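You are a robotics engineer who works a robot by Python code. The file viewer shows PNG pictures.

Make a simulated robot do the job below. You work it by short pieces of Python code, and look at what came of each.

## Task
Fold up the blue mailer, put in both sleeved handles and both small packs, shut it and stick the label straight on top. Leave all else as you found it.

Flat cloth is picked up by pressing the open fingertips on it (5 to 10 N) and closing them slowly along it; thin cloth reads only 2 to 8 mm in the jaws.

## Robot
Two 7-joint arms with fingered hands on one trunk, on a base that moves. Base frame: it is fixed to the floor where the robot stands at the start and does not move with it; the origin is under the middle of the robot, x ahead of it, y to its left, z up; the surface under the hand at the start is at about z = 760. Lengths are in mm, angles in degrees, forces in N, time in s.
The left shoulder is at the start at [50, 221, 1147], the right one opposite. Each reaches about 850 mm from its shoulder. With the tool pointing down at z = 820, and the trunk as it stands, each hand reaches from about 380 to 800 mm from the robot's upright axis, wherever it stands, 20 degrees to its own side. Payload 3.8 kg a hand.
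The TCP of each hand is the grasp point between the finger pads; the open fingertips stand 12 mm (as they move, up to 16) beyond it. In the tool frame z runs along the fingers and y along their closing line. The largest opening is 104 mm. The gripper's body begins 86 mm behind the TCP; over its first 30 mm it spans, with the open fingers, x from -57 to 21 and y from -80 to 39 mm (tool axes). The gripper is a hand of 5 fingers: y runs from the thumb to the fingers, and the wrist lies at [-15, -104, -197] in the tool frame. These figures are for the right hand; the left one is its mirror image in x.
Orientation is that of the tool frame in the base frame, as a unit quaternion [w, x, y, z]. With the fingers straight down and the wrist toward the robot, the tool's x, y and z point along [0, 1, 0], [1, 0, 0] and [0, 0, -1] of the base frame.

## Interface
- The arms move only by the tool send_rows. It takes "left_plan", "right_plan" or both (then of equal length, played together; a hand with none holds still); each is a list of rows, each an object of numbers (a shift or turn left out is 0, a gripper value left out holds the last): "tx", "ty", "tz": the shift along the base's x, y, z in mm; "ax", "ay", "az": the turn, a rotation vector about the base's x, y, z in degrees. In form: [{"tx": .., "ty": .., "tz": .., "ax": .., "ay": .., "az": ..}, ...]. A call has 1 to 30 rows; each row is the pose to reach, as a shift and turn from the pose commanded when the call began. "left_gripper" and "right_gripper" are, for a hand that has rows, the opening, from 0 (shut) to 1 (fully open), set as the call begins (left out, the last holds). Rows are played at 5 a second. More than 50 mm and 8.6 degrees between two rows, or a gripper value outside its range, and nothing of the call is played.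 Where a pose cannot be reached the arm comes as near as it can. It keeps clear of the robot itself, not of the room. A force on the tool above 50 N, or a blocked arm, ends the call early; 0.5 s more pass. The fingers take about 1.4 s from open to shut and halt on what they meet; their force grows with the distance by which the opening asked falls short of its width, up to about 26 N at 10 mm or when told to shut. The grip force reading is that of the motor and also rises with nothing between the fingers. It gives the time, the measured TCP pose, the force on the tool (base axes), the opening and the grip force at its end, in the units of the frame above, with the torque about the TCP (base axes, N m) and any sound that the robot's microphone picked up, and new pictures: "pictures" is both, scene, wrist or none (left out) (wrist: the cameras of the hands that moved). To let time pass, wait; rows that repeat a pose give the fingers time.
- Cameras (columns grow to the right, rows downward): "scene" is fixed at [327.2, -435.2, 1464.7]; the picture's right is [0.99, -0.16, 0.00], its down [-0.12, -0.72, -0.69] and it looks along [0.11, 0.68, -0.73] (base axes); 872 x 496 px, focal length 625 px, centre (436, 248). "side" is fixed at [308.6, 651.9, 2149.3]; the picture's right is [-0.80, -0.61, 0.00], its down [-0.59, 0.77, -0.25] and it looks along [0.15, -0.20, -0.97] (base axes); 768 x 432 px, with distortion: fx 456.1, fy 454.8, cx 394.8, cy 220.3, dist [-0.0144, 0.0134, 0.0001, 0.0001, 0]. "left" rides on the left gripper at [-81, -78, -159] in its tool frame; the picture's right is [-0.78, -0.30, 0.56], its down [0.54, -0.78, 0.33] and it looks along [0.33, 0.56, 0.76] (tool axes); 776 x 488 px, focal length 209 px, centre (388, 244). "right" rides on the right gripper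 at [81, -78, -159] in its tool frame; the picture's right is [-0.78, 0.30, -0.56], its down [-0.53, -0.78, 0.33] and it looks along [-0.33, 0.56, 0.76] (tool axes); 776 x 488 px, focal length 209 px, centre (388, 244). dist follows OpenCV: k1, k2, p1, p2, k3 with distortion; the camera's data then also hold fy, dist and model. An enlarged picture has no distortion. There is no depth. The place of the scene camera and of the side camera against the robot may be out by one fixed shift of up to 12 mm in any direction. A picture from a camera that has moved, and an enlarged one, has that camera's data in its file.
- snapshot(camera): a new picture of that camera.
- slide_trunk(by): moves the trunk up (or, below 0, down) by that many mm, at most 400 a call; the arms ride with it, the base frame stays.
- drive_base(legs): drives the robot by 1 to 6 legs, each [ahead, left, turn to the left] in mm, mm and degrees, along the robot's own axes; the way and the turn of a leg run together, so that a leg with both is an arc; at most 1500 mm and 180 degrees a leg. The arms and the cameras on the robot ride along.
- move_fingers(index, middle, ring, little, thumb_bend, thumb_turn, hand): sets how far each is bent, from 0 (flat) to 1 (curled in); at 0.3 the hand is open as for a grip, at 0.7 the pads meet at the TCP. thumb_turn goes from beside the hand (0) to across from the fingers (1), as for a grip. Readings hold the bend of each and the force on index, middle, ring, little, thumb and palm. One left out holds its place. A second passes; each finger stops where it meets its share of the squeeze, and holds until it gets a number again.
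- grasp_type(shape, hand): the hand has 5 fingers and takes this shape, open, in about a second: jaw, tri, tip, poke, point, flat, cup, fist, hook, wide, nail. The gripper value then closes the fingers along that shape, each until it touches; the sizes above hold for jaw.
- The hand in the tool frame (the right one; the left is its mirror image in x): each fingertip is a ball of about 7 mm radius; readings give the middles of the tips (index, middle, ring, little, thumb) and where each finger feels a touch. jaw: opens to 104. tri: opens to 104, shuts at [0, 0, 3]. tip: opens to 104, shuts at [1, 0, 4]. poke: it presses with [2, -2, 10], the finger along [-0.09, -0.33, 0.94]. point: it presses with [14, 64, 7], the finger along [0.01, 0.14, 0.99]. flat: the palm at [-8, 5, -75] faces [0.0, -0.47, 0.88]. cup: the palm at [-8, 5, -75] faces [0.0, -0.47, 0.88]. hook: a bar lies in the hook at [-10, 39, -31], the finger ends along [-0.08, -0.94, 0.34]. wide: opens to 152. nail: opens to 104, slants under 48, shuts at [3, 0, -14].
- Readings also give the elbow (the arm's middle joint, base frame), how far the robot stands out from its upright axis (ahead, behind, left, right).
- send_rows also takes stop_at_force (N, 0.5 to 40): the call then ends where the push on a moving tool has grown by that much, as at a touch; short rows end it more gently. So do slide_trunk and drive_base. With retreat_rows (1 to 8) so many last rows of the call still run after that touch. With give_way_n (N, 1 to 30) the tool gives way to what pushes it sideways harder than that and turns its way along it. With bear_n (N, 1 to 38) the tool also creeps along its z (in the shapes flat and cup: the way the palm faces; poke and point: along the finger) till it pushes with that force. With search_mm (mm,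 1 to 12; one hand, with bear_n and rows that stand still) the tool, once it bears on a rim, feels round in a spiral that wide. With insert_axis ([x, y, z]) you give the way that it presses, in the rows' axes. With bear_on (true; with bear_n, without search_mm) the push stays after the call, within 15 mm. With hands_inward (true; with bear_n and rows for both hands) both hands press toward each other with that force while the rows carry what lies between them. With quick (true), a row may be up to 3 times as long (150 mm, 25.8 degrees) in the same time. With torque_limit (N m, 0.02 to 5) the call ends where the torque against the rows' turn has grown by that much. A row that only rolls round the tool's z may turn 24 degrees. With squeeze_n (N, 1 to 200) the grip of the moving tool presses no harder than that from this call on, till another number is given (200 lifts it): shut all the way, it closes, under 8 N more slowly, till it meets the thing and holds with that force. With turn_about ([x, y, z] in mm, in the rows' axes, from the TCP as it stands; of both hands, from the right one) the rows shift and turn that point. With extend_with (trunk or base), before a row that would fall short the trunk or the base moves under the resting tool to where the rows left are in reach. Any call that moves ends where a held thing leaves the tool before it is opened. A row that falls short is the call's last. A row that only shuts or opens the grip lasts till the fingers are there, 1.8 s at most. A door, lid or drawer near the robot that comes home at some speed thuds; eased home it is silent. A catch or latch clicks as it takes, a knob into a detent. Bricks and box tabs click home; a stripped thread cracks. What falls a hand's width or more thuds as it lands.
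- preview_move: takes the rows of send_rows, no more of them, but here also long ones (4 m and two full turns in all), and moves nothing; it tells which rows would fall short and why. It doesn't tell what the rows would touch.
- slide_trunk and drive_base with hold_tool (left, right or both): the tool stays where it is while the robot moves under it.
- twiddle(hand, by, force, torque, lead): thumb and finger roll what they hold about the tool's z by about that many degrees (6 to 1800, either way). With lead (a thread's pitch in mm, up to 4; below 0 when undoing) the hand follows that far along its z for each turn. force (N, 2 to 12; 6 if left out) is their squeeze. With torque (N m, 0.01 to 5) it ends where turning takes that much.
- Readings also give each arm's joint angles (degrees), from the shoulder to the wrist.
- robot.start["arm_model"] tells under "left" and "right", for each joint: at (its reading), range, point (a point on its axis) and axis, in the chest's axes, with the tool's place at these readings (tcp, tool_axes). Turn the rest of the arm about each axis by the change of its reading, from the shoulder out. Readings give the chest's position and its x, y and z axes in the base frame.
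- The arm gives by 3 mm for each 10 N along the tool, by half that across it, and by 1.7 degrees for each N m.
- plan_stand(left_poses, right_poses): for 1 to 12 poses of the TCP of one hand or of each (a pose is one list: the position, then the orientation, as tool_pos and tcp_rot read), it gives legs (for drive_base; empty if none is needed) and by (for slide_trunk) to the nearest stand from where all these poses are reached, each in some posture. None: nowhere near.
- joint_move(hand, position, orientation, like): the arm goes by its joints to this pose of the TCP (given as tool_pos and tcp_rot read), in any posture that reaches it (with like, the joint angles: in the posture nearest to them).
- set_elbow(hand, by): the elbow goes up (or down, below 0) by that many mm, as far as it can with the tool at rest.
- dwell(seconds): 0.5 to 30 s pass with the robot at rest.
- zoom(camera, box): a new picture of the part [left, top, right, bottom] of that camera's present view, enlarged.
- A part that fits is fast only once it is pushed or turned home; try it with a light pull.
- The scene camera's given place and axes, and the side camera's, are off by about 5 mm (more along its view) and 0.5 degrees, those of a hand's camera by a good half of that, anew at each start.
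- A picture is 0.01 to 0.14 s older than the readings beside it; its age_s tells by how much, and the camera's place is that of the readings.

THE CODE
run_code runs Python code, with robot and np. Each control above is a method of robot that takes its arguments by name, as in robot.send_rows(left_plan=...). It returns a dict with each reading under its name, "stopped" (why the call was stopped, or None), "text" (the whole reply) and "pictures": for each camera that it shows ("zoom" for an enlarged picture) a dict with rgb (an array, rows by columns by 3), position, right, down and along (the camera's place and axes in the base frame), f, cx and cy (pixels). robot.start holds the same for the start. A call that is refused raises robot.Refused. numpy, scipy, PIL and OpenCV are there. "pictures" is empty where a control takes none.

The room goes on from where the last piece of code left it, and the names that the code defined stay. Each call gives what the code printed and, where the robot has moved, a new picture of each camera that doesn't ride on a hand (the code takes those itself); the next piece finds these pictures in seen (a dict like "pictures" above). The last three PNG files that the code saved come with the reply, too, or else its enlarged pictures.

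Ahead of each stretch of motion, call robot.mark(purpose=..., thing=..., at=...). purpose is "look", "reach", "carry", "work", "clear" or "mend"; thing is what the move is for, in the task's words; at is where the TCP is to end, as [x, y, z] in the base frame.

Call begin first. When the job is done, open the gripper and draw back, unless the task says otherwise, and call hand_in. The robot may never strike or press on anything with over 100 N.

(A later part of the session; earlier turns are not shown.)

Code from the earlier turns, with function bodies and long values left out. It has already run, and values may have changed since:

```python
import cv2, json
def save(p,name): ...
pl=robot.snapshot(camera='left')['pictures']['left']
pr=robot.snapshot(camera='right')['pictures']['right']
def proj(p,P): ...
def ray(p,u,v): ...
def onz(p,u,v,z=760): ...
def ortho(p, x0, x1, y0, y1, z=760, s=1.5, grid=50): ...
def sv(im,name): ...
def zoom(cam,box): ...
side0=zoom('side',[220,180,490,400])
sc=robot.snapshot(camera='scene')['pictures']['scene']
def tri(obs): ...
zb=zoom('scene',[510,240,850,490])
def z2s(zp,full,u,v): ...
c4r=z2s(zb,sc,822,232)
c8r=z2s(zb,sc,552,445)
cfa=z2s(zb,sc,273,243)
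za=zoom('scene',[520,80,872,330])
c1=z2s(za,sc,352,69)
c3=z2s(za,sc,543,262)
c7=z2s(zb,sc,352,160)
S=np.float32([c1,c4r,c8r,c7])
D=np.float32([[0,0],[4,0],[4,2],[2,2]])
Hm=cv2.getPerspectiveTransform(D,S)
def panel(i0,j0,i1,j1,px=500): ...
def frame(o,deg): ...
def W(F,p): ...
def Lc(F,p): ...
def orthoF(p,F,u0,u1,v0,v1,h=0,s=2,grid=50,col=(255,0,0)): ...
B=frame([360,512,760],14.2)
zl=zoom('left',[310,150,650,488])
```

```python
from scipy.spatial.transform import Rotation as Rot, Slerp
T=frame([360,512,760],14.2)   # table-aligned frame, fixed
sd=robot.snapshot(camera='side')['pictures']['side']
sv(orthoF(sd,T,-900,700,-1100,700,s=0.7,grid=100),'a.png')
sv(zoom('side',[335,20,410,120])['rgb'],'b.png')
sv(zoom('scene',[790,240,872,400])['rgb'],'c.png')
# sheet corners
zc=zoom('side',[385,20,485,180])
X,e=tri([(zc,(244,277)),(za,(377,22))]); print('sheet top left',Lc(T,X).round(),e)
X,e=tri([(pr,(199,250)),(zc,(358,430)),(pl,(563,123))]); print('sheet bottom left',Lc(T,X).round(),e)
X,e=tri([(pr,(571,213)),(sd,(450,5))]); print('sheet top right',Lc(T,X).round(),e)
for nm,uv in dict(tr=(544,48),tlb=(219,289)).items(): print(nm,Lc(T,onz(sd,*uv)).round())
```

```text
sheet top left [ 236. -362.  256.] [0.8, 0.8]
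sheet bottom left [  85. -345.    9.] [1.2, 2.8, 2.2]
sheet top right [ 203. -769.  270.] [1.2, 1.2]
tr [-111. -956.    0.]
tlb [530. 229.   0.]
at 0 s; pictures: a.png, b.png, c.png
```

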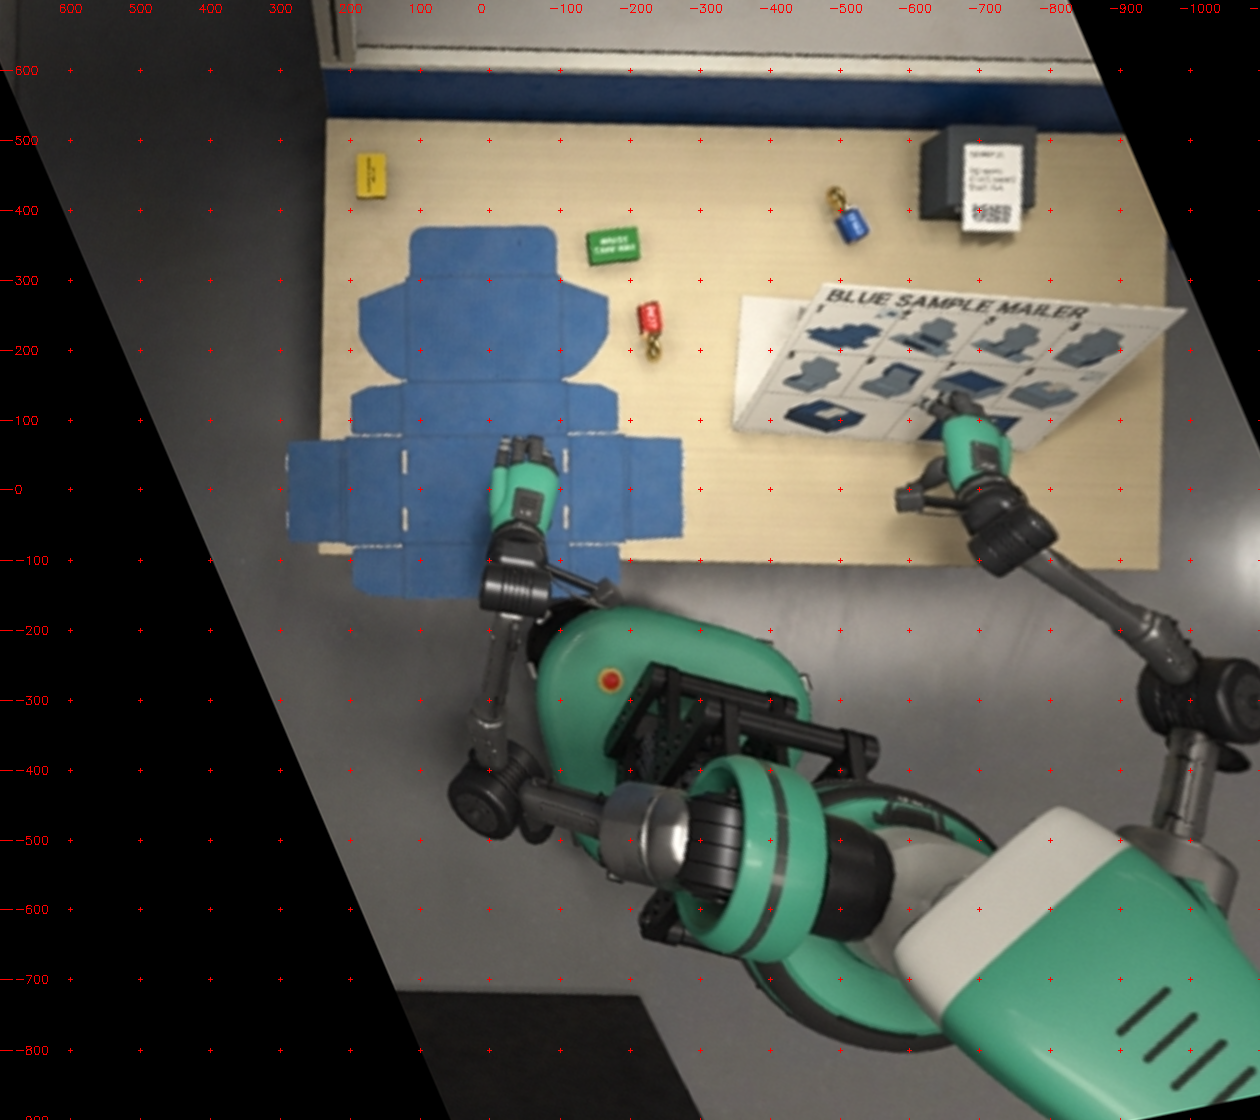

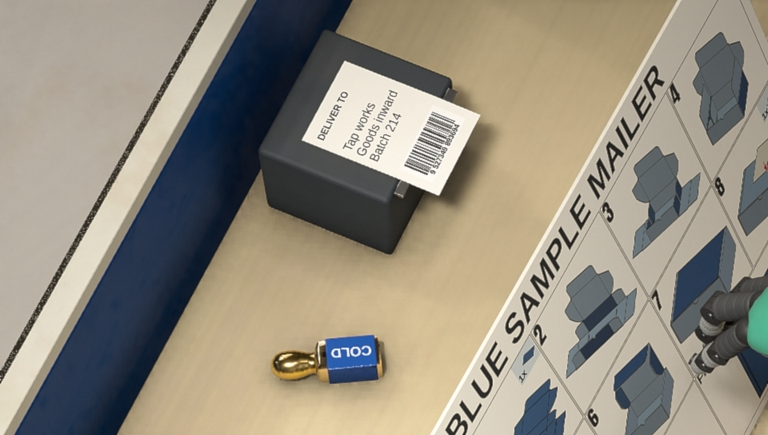

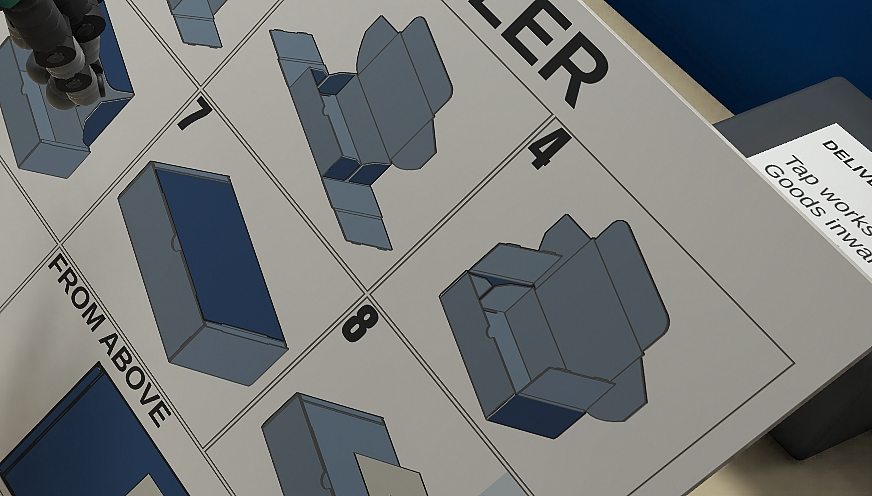

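```python
S=dict(robot.start)   # last readings
def q2R(q): return Rot.from_quat([q[1],q[2],q[3],q[0]]).as_matrix()
def R2q(R):
    x,y,z,w=Rot.from_matrix(R).as_quat(); return [float(w),float(x),float(y),float(z)]
def Rx(d): return Rot.from_euler('x',d,degrees=True).as_matrix()
def Ry(d): return Rot.from_euler('y',d,degrees=True).as_matrix()
def Rz(d): return Rot.from_euler('z',d,degrees=True).as_matrix()
def Rax(a,d):
    a=np.array(a,float); return Rot.from_rotvec(a/np.linalg.norm(a)*np.radians(d)).as_matrix()
R0=np.array([[0,1,0],[1,0,0],[0,0,-1]],float).T
def meas(h,s=None):
    s=s or S; return np.array(s[h+'_tool_pos'],float), q2R(s[h+'_tcp_rot'])
def PW(F,p,R): return W(F,p),F['R']@R
def PL(F,pose): return Lc(F,pose[0]),F['R'].T@pose[1]
def ang(Ra,Rb): return np.degrees(np.linalg.norm(Rot.from_matrix(Ra@Rb.T).as_rotvec()))
def row(base,pose):
    d=pose[0]-base[0]; a=np.degrees(Rot.from_matrix(pose[1]@base[1].T).as_rotvec())
    return dict(tx=float(d[0]),ty=float(d[1]),tz=float(d[2]),ax=float(a[0]),ay=float(a[1]),az=float(a[2]))
def lerp(a,b,t):
    rv=Rot.from_matrix(b[1]@a[1].T).as_rotvec()
    return a[0]+(b[0]-a[0])*t, Rot.from_rotvec(rv*t).as_matrix()@a[1]
def dens(start,way,mm=40,deg=8):
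    out=[]; a=start
    for b in way:
        n=max(1,int(np.ceil(max(np.linalg.norm(b[0]-a[0])/mm,ang(a[1],b[1])/deg)-1e-6)))
        out+=[lerp(a,b,(i+1)/n) for i in range(n)]; a=b
    return out
def robF(s=None):
    s=s or S; x,y,hd=s['robot x, y, heading']; return frame([x,y,0],hd)
def standF(u,v,yaw=0):
    o=W(T,[u,v,0]); o[2]=0; return frame(o,T['deg']+yaw)
def pv(h,way,stand=None,show=True):
    if stand is not None:
        rf=robF(); way=[PW(rf,*PL(stand,p)) for p in way]
    r=robot.preview_move(**{h+'_plan':[row(meas(h),p) for p in way]})
    if show: print(r['text'])
    return r
def pinch_front(phi,lead=25,yaw=35,r=55,v=-45,h='right'):
    # wall at angle phi about the crease u=-77; tool z lies in the wall plane, turned by yaw
    p=np.array([-77-r*np.cos(np.radians(phi)),v,1+r*np.sin(np.radians(phi))])
    Rflat=Rz(yaw)@Ry(-90)@R0
    return p,Ry(phi+lead)@Rflat
B=frame([360.4,513.2,760],14.5)
for st in [(-520,40),(-580,40)]:
  for yaw in (20,40):
    way=[PW(B,*pinch_front(f,15,yaw)) for f in (0,30,60,90,125)]
    way=[(way[0][0]+[0,-150,150],way[0][1])]+way
    print(st,yaw); r=pv('right',way,standF(*st))
print(r.keys())
```

```text
(-520, 40) 20
right hand would fall short: row 1, 2, 3, 4, 5 (row 1: joint 3, 5 at its end (1 is at the shoulder); short by 198.0 mm and 48.0 degrees; another posture of the arm reaches the last pose; with extend_with the robot looks for a place from which the rows are in reach)
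right fingertips at the last pose, as now bent (base frame): [[513.0, -75.0, 761.0], [509.0, -91.0, 756.0], [507.0, -108.0, 755.0], [516.0, -129.0, 764.0], [437.0, -82.0, 850.0]]
(-520, 40) 40
right hand would fall short: row 1, 2, 3, 4, 5 (row 1: joint 5 at its end (1 is at the shoulder); short by 218.0 mm and 58.0 degrees; another posture of the arm reaches the last pose; with extend_with the robot looks for a place from which the rows are in reach)
right fingertips at the last pose, as now bent (base frame): [[515.0, -76.0, 763.0], [507.0, -88.0, 754.0], [501.0, -104.0, 749.0], [503.0, -127.0, 754.0], [437.0, -81.0, 850.0]]
(-580, 40) 20
right hand would fall short: row 1, 2, 3, 4, 5 (row 1: joint 3, 5 at its end (1 is at the shoulder); short by 179.0 mm and 48.0 degrees; another posture of the arm reaches the last pose; with extend_with the robot looks for a place from which the rows are in reach)
right fingertips at the last pose, as now bent (base frame): [[573.0, -75.0, 761.0], [569.0, -91.0, 756.0], [567.0, -108.0, 755.0], [576.0, -129.0, 764.0], [497.0, -82.0, 850.0]]
(-580, 40) 40
right hand would fall short: row 1, 2, 3, 4 (row 1: joint 5 at its end (1 is at the shoulder); short by 196.0 mm and 58.0 degrees; another posture of the arm reaches the last pose; with extend_with the robot looks for a place from which the rows are in reach)
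right fingertips at the last pose, as now bent (base frame): [[575.0, -75.0, 763.0], [567.0, -88.0, 754.0], [561.0, -103.0, 749.0], [563.0, -127.0, 754.0], [497.0, -81.0, 850.0]]
dict_keys(['stopped', 'text', 'right hand would fall short', 'right fingertips at the last pose, as now bent (base frame)', 'pictures'])
at 0 s; pictures: scene, side
```

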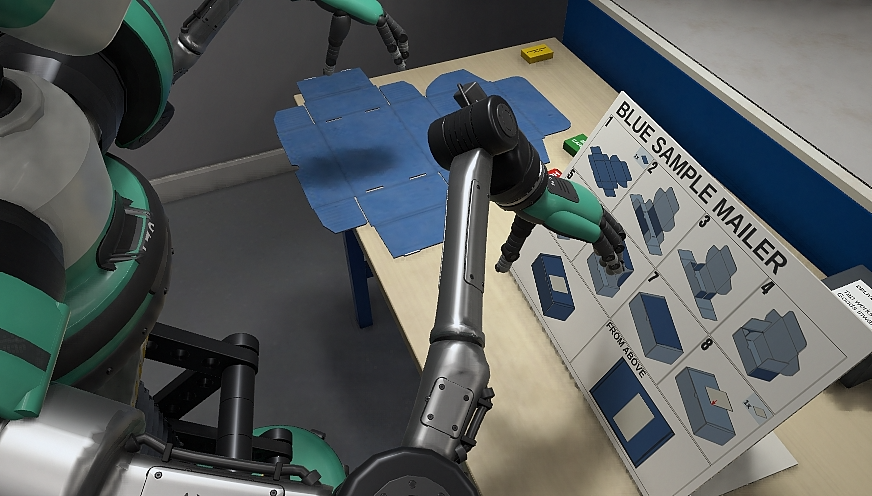

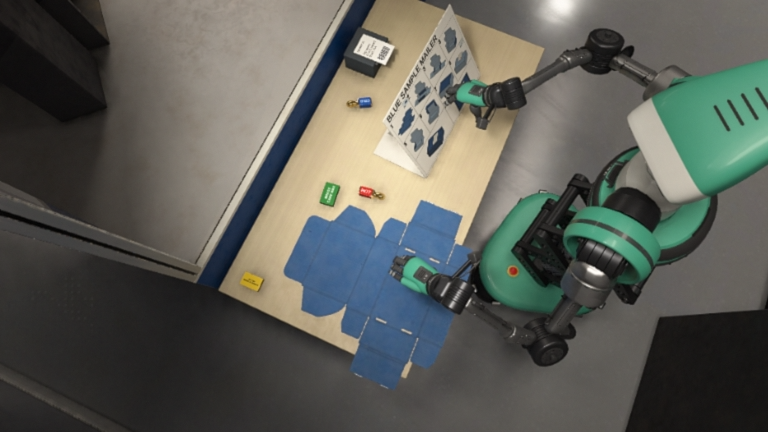

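```python
from scipy.optimize import least_squares
AM=robot.start['arm_model']
def rod(a,t):
    K=np.array([[0,-a[2],a[1]],[a[2],0,-a[0]],[-a[1],a[0],0]]); return np.eye(3)+np.sin(t)*K+(1-np.cos(t))*K@K
ARM={}
for h in ('left','right'):
    m=AM[h]; ax=np.array(m['axis'],float); ax/=np.linalg.norm(ax,axis=1)[:,None]
    U,_,Vt=np.linalg.svd(np.array(m['tool_axes']).T)
    ARM[h]=dict(at=np.array(m['at']),rng=np.array(m['range']),pt=np.array(m['point']),ax=ax,tcp=np.array(m['tcp']),R=U@Vt)
def chest(s=None):
    s=s or S; return np.array(s['chest position'],float),np.array(s['chest axes'],float).T
def chest_at(stand,dz=0,ch=None):
    c=ch or chest(); l=PL(robF(),c); p,R=PW(stand,*l); return p+[0,0,dz],R
def fk(h,q,ch):
    A=ARM[h]; R=np.eye(3); t=np.zeros(3); P=[];X=[]
    for i in range(7):
        P.append(R@A['pt'][i]+t); X.append(R@A['ax'][i])
        Ri=rod(A['ax'][i],np.radians(q[i]-A['at'][i])); t=t+R@(A['pt'][i]-Ri@A['pt'][i]); R=R@Ri
    c,C=ch
    return C@(R@A['tcp']+t)+c, C@R@A['R'], np.array(P)@C.T+c, np.array(X)@C.T
def ik(h,pose,q0,ch,it=60,center=0.02):
    A=ARM[h]; q=np.array(q0,float); lo,hi=A['rng'][:,0]+2,A['rng'][:,1]-2; mid=(lo+hi)/2; hw=(hi-lo)/2
    for k in range(it):
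        p,R,P,X=fk(h,q,ch)
        e=np.r_[(pose[0]-p)/250,Rot.from_matrix(pose[1]@R.T).as_rotvec()]
        J=np.vstack([np.cross(X,p-P).T/250,X.T])
        act=np.ones(7)
        for _ in range(3):
            Ja=J*act; Ji=Ja.T@np.linalg.inv(Ja@Ja.T+1e-4*np.eye(6))
            g=-center*((q-mid)/hw)**5*act*(k<it-8)
            dq=Ji@e+(np.eye(7)-Ji@Ja)@g
            bad=((q<=lo+1e-6)&(dq<0))|((q>=hi-1e-6)&(dq>0))
            if not bad.any(): break
            act[bad]=0
        dq=np.degrees(dq); m=np.abs(dq).max()
        if m>15: dq*=15/m
        q=np.clip(q+dq,lo,hi)
        if m<0.02: break
    p,R,P,X=fk(h,q,ch)
    return q,np.linalg.norm(p-pose[0]),ang(R,pose[1]),P
def track(h,way,q0,ch,F=None,verbose=True,start=None):
    q=np.array(q0,float); a=start or fk(h,q,ch)[:2]; worst=0; out=[]
    for b in way:
        for ps in dens(a,[b],40,10):
            q,ep,er,P=ik(h,ps,q,ch,it=16,center=0.1); worst=max(worst,ep+3*er)
        a=b; out.append(q)
        if verbose: print(q.round().astype(int),'err %.0f %.0f worst %.0f'%(ep,er,worst),'elbow',Lc(F or T,P[3]).round(),'wrist',Lc(F or T,P[5]).round())
    return out,worst
def sols(h,pose,ch,n=25,seed=0):
    rs=np.random.RandomState(seed); A=ARM[h]; res=[]
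    for i in range(n):
        q,ep,er,P=ik(h,pose,rs.uniform(A['rng'][:,0]*.8,A['rng'][:,1]*.8),ch,it=80,center=0.3)
        if ep<2 and er<1 and not any(np.abs(q-r[0]).max()<25 for r in res): res.append((q,P))
    return res
for h in ('left','right'): print(fk(h,S[h+'_joint angles'],chest())[0],fk(h,S[h+'_joint angles'],chest())[2][3])
ch=chest_at(standF(-560,40))
for yaw in (0,30,50):
  for f in (0,60,125):
    print('yaw',yaw,'phi',f)
    for q,P in sols('right',PW(B,*pinch_front(f,15,yaw)),ch,12): print('   ',q.round(),Lc(T,P[3]).round(),Lc(T,P[5]).round())
```

```text
[359.58089984 481.8628214  946.53986711] [  2.21799406 428.41943041 944.58014766]
[536.1631625   26.10494867 941.22608335] [ 323.07338819 -290.05594692 1061.31994786]
yaw 0 phi 0
    [-11.  14. -35.  90.  41.  58. -41.] [-580. -235.  107.] [-349.  -61.  -49.]
    [  13.   31.  -69.   90. -105.  -79.  125.] [-479. -308.  125.] [-349.  -61.  -49.]
yaw 0 phi 60
    [  7.  19. -33. 127. -16. -73.  39.] [-493. -262.  106.] [-255.  -60.  212.]
    [ 112.   30. -138.  127. -162.   72.  -53.] [-249. -308.  428.] [-255.  -60.  212.]
yaw 0 phi 125
    [  88.   16.  -97.   54.  -85.   87. -143.] [-227. -235.  331.] [ 39. -59. 253.]
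    [ 84.  16. -89.  54.  89. -90.  37.] [-231. -236.  317.] [ 40. -59. 253.]
    [  56.  -21.   12.   54.  -23. -113.    2.] [-287.  -84.  223.] [ 40. -59. 253.]
yaw 30 phi 0
    [-12.  16. -20.  88.   2.  50.  15.] [-581. -253.  111.] [-315. -157.  -58.]
    [ 15.  42. -67.  88.  56.  65. -17.] [-471. -355.  154.] [-315. -157.  -58.]
    [ -15.  -15.   10.   88.  131.  -61. -134.] [-593. -112.  114.] [-315. -157.  -58.]
    [  34.   44.  -93.   88. -108.  -76.  157.] [-413. -364.  179.] [-315. -157.  -58.]
yaw 30 phi 60
    [-64. 139.  27. 126. -22. -47. 164.] [-286. -364.  432.] [-246. -157.  179.]
    [ 28.  59. -56. 126.   3. -37.  89.] [-437. -420.  234.] [-246. -157.  179.]
    [ -3.  26. -16. 126.  21. -46.  35.] [-536. -302.  121.] [-246. -157.  179.]
    [   1.   36.  -23.  126. -162.   43. -132.] [-515. -343.  143.] [-246. -157.  179.]
yaw 30 phi 125
    [  76.   33.  -81.   68.  -81.   75. -130.] [-267. -315.  295.] [  14. -155.  231.]
    [ 72.  32. -73.  68.  94. -78.  50.] [-271. -312.  279.] [  14. -155.  231.]
yaw 50 phi 0
    [ -3.  20. -19.  79. -12.  61.  41.] [-537. -271.  109.] [-269. -206.  -70.]
    [ 22.  42. -68.  79.  39.  67.  12.] [-446. -358.  162.] [-269. -206.  -70.]
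    [  20.   42.  -66.   79. -143.  -67. -168.] [-450. -356.  160.] [-269. -206.  -70.]
    [  -5.   -7.   12.   79.  126.  -74. -117.] [-547. -151.   97.] [-269. -206.  -70.]
yaw 50 phi 60
    [   6.   51.  -31.  117. -135.   14. -133.] [-495. -398.  190.] [-234. -206.  133.]
    [ 19.  60. -48. 117.   2.  -9.  98.] [-461. -423.  229.] [-233. -206.  133.]
    [ -6.  25.  -9. 117.  61. -35.  10.] [-549. -300.  122.] [-233. -206.  133.]
    [  97.   58. -137.  117.  -61.  -33. -170.] [-340. -418.  361.] [-234. -206.  133.]
    [ 12.  57. -40. 117.  25. -10.  72.] [-476. -414.  213.] [-233. -206.  133.]
yaw 50 phi 125
    [  62.   41.  -66.   77.  -81.   66. -123.] [-312. -352.  255.] [ -23. -205.  200.]
    [ 58.  39. -60.  77.  95. -69.  58.] [-316. -347.  243.] [ -22. -205.  200.]
at 0 s; pictures: none, as the robot has not moved
```

```python
ST=standF(-530,120,-10); print(ST['o'],ST['deg'])
ch=chest_at(ST)
B2=frame(W(T,[15,95,0]),T['deg']+30)
for yaw in (15,30):
    way=[PW(B,*pinch_front(f,15,yaw)) for f in (0,30,60,90,125)]+[PW(B2,*pinch_front(90,0,yaw)),PW(B2,[-79,-50,10],R0)]
    q0=ik('right',way[0],[-12,16,-20,88,2,50,15],ch)[0]
    print('yaw',yaw); track('right',way,q0,ch)
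TIPL=np.array([-20,104,-20.])
def finger(tip,yaw,pitch,tipT=TIPL,roll=0):
    R=Rz(yaw)@Ry(pitch)@Rx(roll)@Ry(-28)@R0
    return np.array(tip,float)-R@tipT,R
def backp(phi,r=58,off=8):
    a=np.radians(phi); return [77+r*np.cos(a)+off*np.sin(a),108,r*np.sin(a)-off*np.cos(a)]
way=[PW(B2,*finger([135,200,60],-90,10)),PW(B2,*finger([135,108,-15],-90,-3))]+[PW(B2,*finger(backp(f),-90-f/10,f/6)) for f in (0,45,90,130)]
way+=[PW(B2,*finger([85,173,55],-90,25)),PW(B2,*finger([30,90,55],-90,25)),PW(B2,*finger([-85,173,55],-90,25)),PW(B2,*finger([-30,90,55],-90,25)),PW(B2,*finger([-40,240,-15],-90,0)),PW(B2,[0,118,45],Rz(-90)@R0)]
track('left',way,S['left_joint angles'],ch);
```

```text
[-183.24292175  498.32052747    0.        ] 4.199999999999999
yaw 15
[-15  16 -19  92   3  48   8] err 0 0 worst 0 elbow [-618. -159.  116.] wrist [-338. -111.  -52.]
[-22  20 -15 122   9  -4  10] err 0 0 worst 0 elbow [-649. -176.  133.] wrist [-329. -111.   87.]
[ -3  19 -16 128  16 -58  19] err 0 0 worst 0 elbow [-558. -189.  108.] wrist [-252. -111.  202.]
[ 28  18 -24 109  31 -93  29] err 0 0 worst 0 elbow [-414. -207.  132.] wrist [-128. -110.  263.]
[  62   14  -46   59   59 -103   32] err 0 0 worst 0 elbow [-286. -196.  234.] wrist [  32. -109.  246.]
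[ 52  33 -55  97  61 -59  12] err 0 0 worst 0 elbow [-357. -278.  213.] wrist [-87. -91. 243.]
[ 51  32 -62  99  41 -58  18] err 0 0 worst 0 elbow [-359. -270.  204.] wrist [-111.  -53.  207.]
yaw 30
[ -8  25 -24  87   1  53  24] err 0 0 worst 0 elbow [-588. -207.  120.] wrist [-315. -157.  -58.]
[-14  38 -21 116   9   7  35] err 0 0 worst 0 elbow [-611. -265.  158.] wrist [-312. -157.   70.]
[ 10  52 -32 123  32 -33  47] err 0 0 worst 0 elbow [-527. -328.  195.] wrist [-246. -157.  179.]
[ 39  44 -42 108  60 -66  45] err 0 0 worst 0 elbow [-421. -313.  204.] wrist [-134. -156.  241.]
[ 64  24 -57  64  80 -90  41] err 0 0 worst 0 elbow [-303. -244.  246.] wrist [  14. -155.  231.]
[ 52  34 -55  88  81 -56   3] err 0 0 worst 0 elbow [-357. -281.  216.] wrist [ -64. -131.  219.]
[ 55  34 -67  99  42 -56  21] err 0 0 worst 0 elbow [-352. -278.  218.] wrist [-111.  -53.  207.]
[  5  41  16  84  92 -72 -73] err 0 0 worst 0 elbow [-389.  520.  170.] wrist [-64. 572. 164.]
[ 22  25   8  56  95 -67 -97] err 0 0 worst 0 elbow [-330.  438.  139.] wrist [-27. 507.  30.]
[ 20  27   7  62  92 -66 -91] err 0 0 worst 0 elbow [-337.  446.  139.] wrist [-25. 505.  51.]
[ 19  33   4  75  87 -70 -76] err 0 0 worst 0 elbow [-339.  476.  155.] wrist [-11. 498. 128.]
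[ 16  40   0  88  84 -72 -65] err 0 0 worst 0 elbow [-347.  502.  169.] wrist [-20. 470. 184.]
[ 15  44  -4  95  81 -74 -59] err 0 0 worst 0 elbow [-351.  516.  179.] wrist [-32. 439. 203.]
[ -1  52   8 103  82 -68 -49] err 0 0 worst 0 elbow [-399.  557.  207.] wrist [-76. 493. 221.]
[  7  50  -7 111  70 -63 -33] err 0 0 worst 0 elbow [-376.  541.  195.] wrist [-82. 394. 221.]
[-36  48  20 137  68 -57 -33] err 0 0 worst 0 elbow [-511.  568.  231.] wrist [-223.  408.  221.]
[ -1  53  -7 123  65 -58 -24] err 0 0 worst 0 elbow [-400.  558.  208.] wrist [-134.  364.  221.]
[-30  29  20 100 109 -58 -97] err 0 0 worst 0 elbow [-544.  500.  172.] wrist [-243.  532.   44.]
[ 21  41 -21 114  56 -71 -18] err 0 0 worst 0 elbow [-334.  497.  172.] wrist [-83. 295. 242.]
at 0 s; pictures: none, as the robot has not moved
```

```python
CMD={h:meas(h) for h in ('left','right')}
def upd(r):
    for k,v in r.items():
        if k not in ('pictures','text'): S[k]=v
    return r
def brief(r,F=None,hs=('left','right')):
    F=F or T
    print('t',r.get('time_s'),'stopped:',r.get('stopped'))
    known=('tool_pos','tcp_rot','force','ft_torque','width','grip_force','shape','bend','finger forces','fingertips','joint angles','elbow')
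    for h in hs:
        if h+'_tool_pos' in r:
            p,R=PL(F,meas(h,r))
            print(' ',h,'p',p.round(1),'err',round(float(np.linalg.norm(meas(h,r)[0]-CMD[h][0])),1),round(float(ang(meas(h,r)[1],CMD[h][1])),1),'F',(np.array(r[h+'_force'])@F['R']).round(1),'w',r[h+'_width'],'ff',r[h+'_finger forces'],'q',np.round(r[h+'_joint angles']).astype(int).tolist())
    for k,v in r.items():
        if k in ('text','pictures','stopped','time_s','stands out','chest axes','chest position','robot x, y, heading','trunk travel left (down, up)'): continue
        if any(k==h+'_'+n for h in ('left','right') for n in known): continue
        print('  *',k,':',v)
def sync():
    for h in ('left','right'): CMD[h]=meas(h)
robot.mark(purpose='reach',thing='blue mailer',at=[345,560,941])
r=upd(robot.drive_base(legs=[[-175,501,4]])); sync(); print(r['text'])
```

```text
time_s: 3.9
left_tool_pos: [132.6, 974.6, 945.9]
left_tcp_rot: [0.0, 0.682, 0.731, 0.0]
left_force: [-0.2, 0.2, 0.7]
left_ft_torque: [-0.04, 0.01, 0.01]
left_width: 103.7
left_grip_force: 0.0
left_shape: jaw
left_bend: [0.3, 0.3, 0.3, 0.3, 0.3, 0.97]
left_finger forces: [0.0, 0.0, 0.0, 0.0, 0.0, 0.0]
left_fingertips: [[-6.3, 57.5, 3.5], [10.6, 59.3, 3.5], [27.5, 59.8, -0.2], [42.3, 57.6, -19.0], [0.3, -58.8, 1.6]]
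left_joint angles: [-10.5, 40.3, 52.1, 124.5, 61.3, -93.7, -7.5]
left_elbow: [-221.1, 897.0, 941.8]
right_tool_pos: [339.4, 533.4, 942.3]
right_tcp_rot: [0.001, 0.682, 0.731, 0.0]
right_force: [1.0, 0.2, 0.5]
right_ft_torque: [-0.02, -0.01, -0.01]
right_width: 103.7
right_grip_force: 0.0
right_shape: jaw
right_bend: [0.3, 0.3, 0.3, 0.3, 0.3, 0.97]
right_finger forces: [0.0, 0.0, 0.1, 0.1, 0.1, 0.1]
right_fingertips: [[6.1, 58.5, 3.3], [-10.7, 58.8, 4.0], [-28.4, 58.9, 0.6], [-43.5, 56.8, -18.9], [-0.4, -59.5, 1.4]]
right_joint angles: [78.6, 19.2, -70.6, 99.8, -142.2, 93.4, -110.7]
right_elbow: [149.1, 201.4, 1060.5]
trunk travel left (down, up): [-225.0, 231.0]
robot x, y, heading: [-191.9, 473.2, 3.9]
stands out: [611.0, 375.0, 543.0, 357.0]
chest position: [-182.2, 472.0, 1153.0]
chest axes: [[0.9877, 0.0684, -0.1406], [-0.069, 0.9976, 0.0002], [0.1403, 0.0095, 0.9901]]
at 4 s; pictures: scene, side
```

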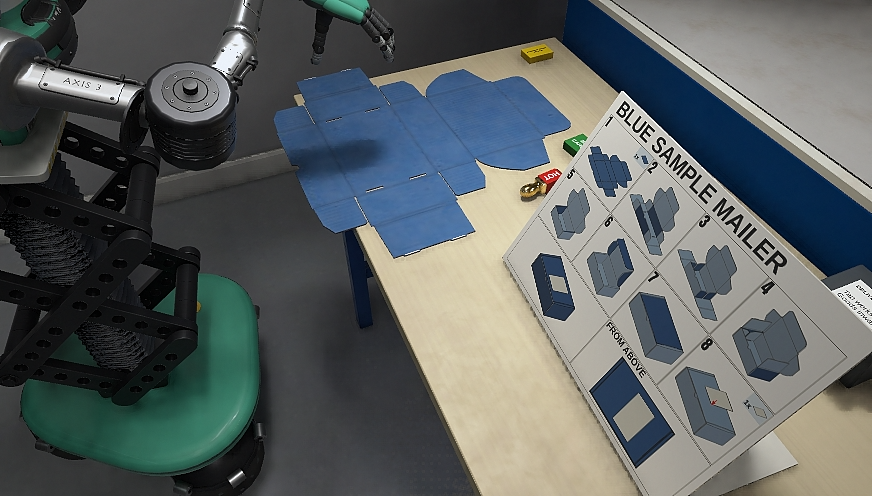

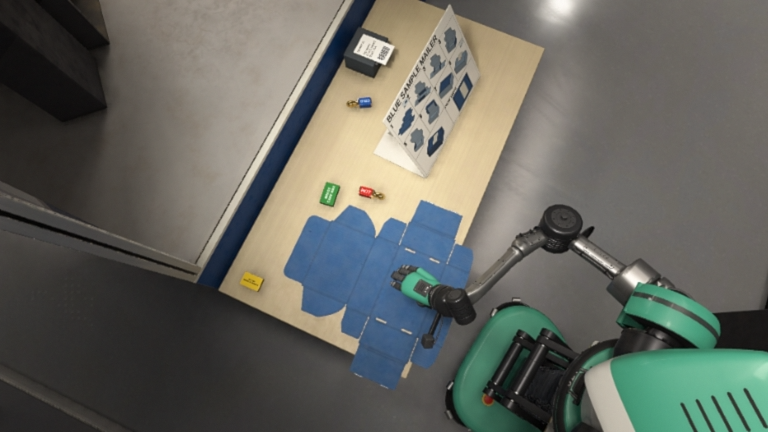

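```python
def snap(c): return robot.snapshot(camera=c)['pictures'][c]
pr1=snap('right'); pl1=snap('left'); sv(np.vstack([pr1['rgb'],pl1['rgb']]),'a.png')
def zoomP(cam,pts,pad=10):
    p=snap(cam); uv,zz=proj(p,pts); Hh,Ww=p['rgb'].shape[:2]
    b=[max(0,uv[:,0].min()-pad),max(0,uv[:,1].min()-pad),min(Ww,uv[:,0].max()+pad),min(Hh,uv[:,1].max()+pad)]
    return zoom(cam,b)
cor=W(B,[[-160,-290,0],[-160,290,0],[380,-190,0],[380,190,0]])
zr1=zoomP('right',cor); zl1=zoomP('left',cor); zs1=zoomP('scene',cor); zd1=zoomP('side',cor)
sv(orthoF(zr1,B,-180,400,-310,310,h=1),'b.png'); sv(orthoF(zl1,B,-180,400,-310,310,h=1),'c.png')
```

```text
at 4 s; pictures: a.png, b.png, c.png
```

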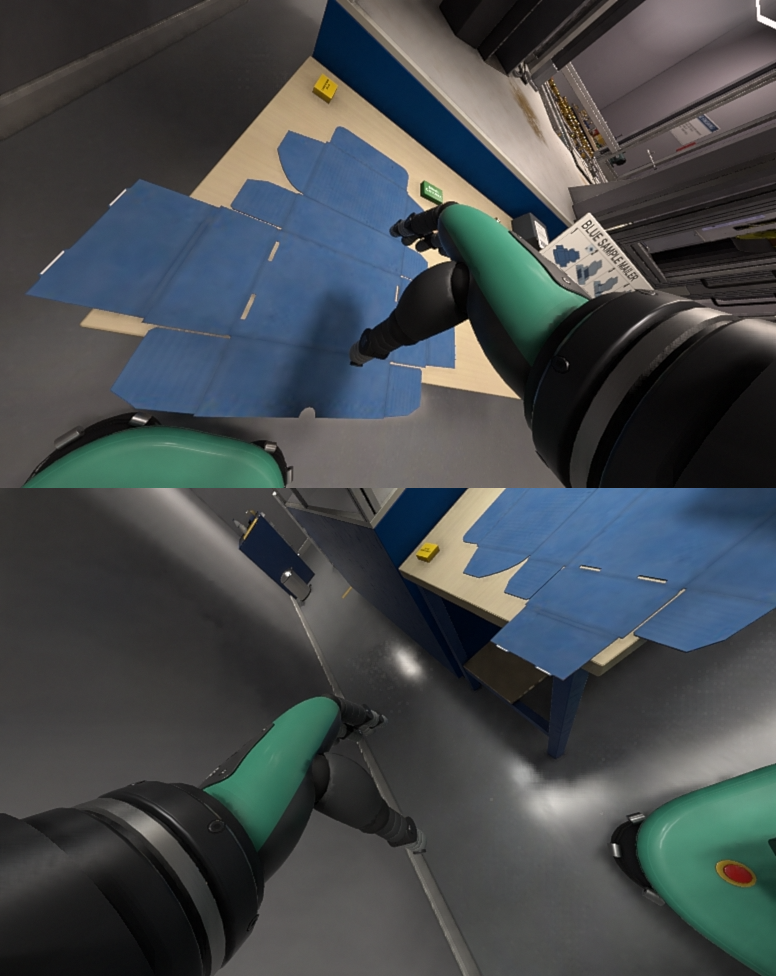

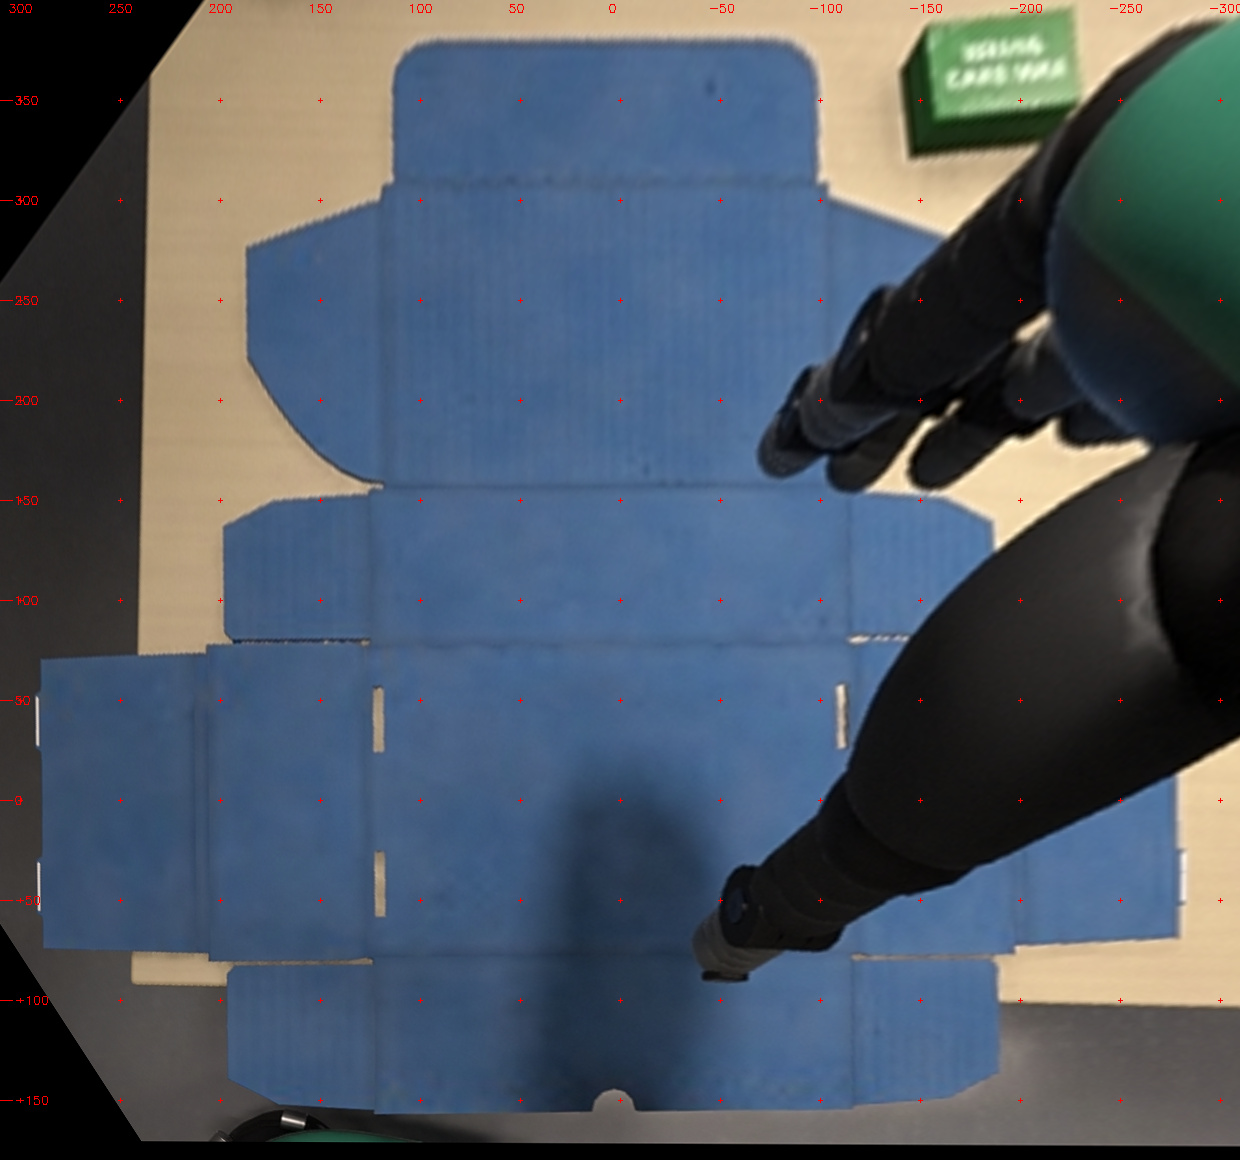

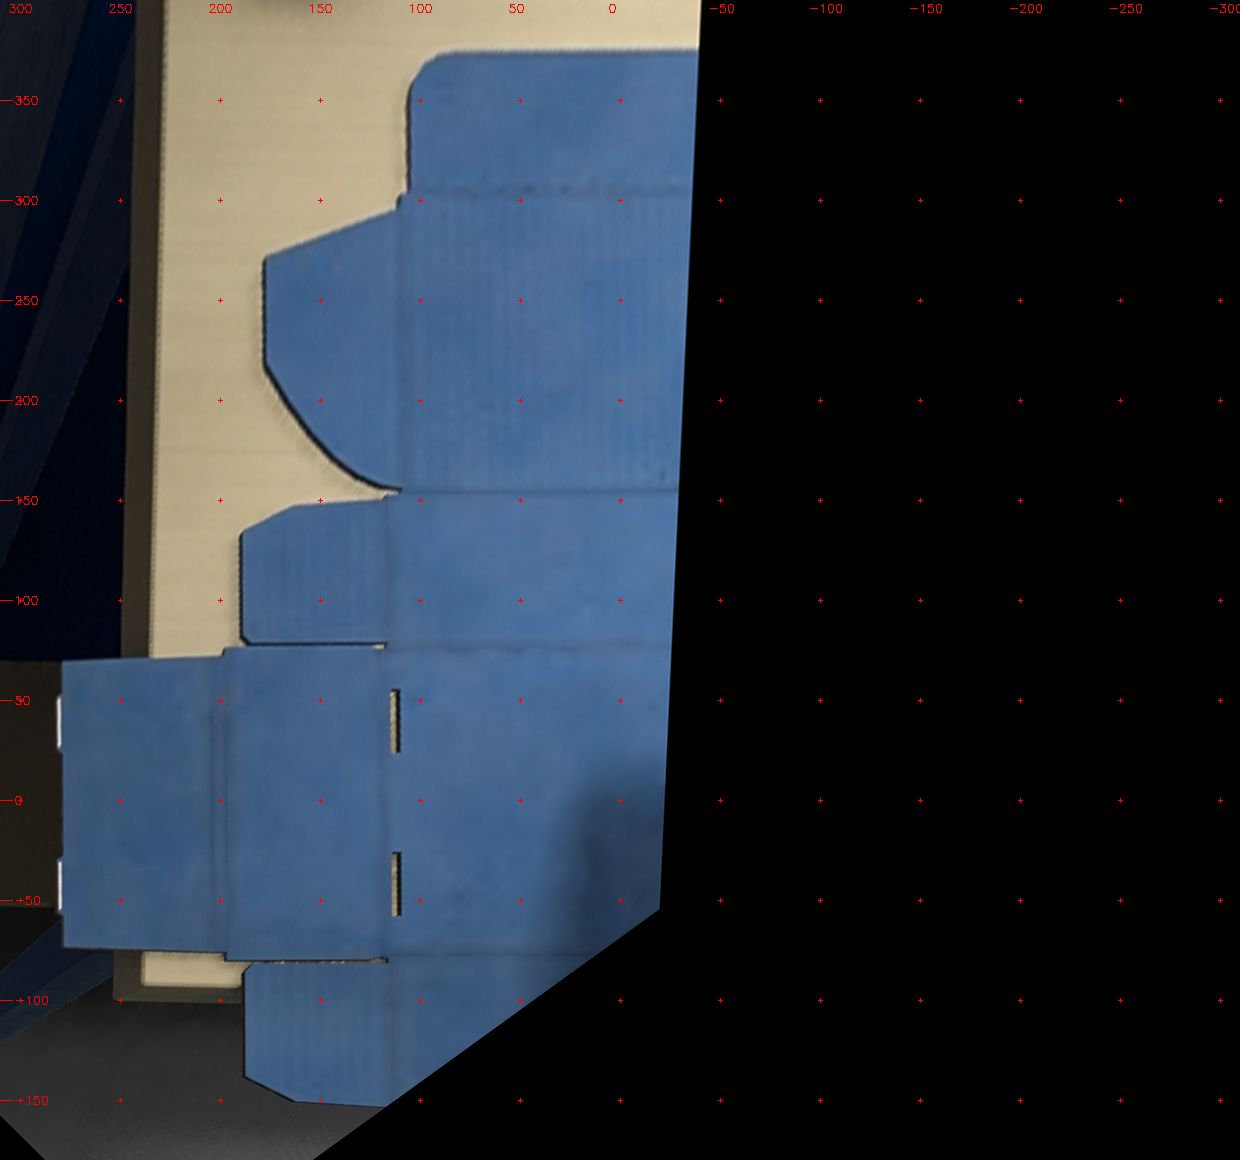

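```python
sv(orthoF(zs1,B,-180,400,-310,310,h=1),'a.png'); sv(orthoF(zd1,B,-180,400,-310,310,h=1),'b.png')
sv(zoom('scene',[290,0,420,75])['rgb'],'c.png')
```

```text
at 4 s; pictures: a.png, b.png, c.png
```

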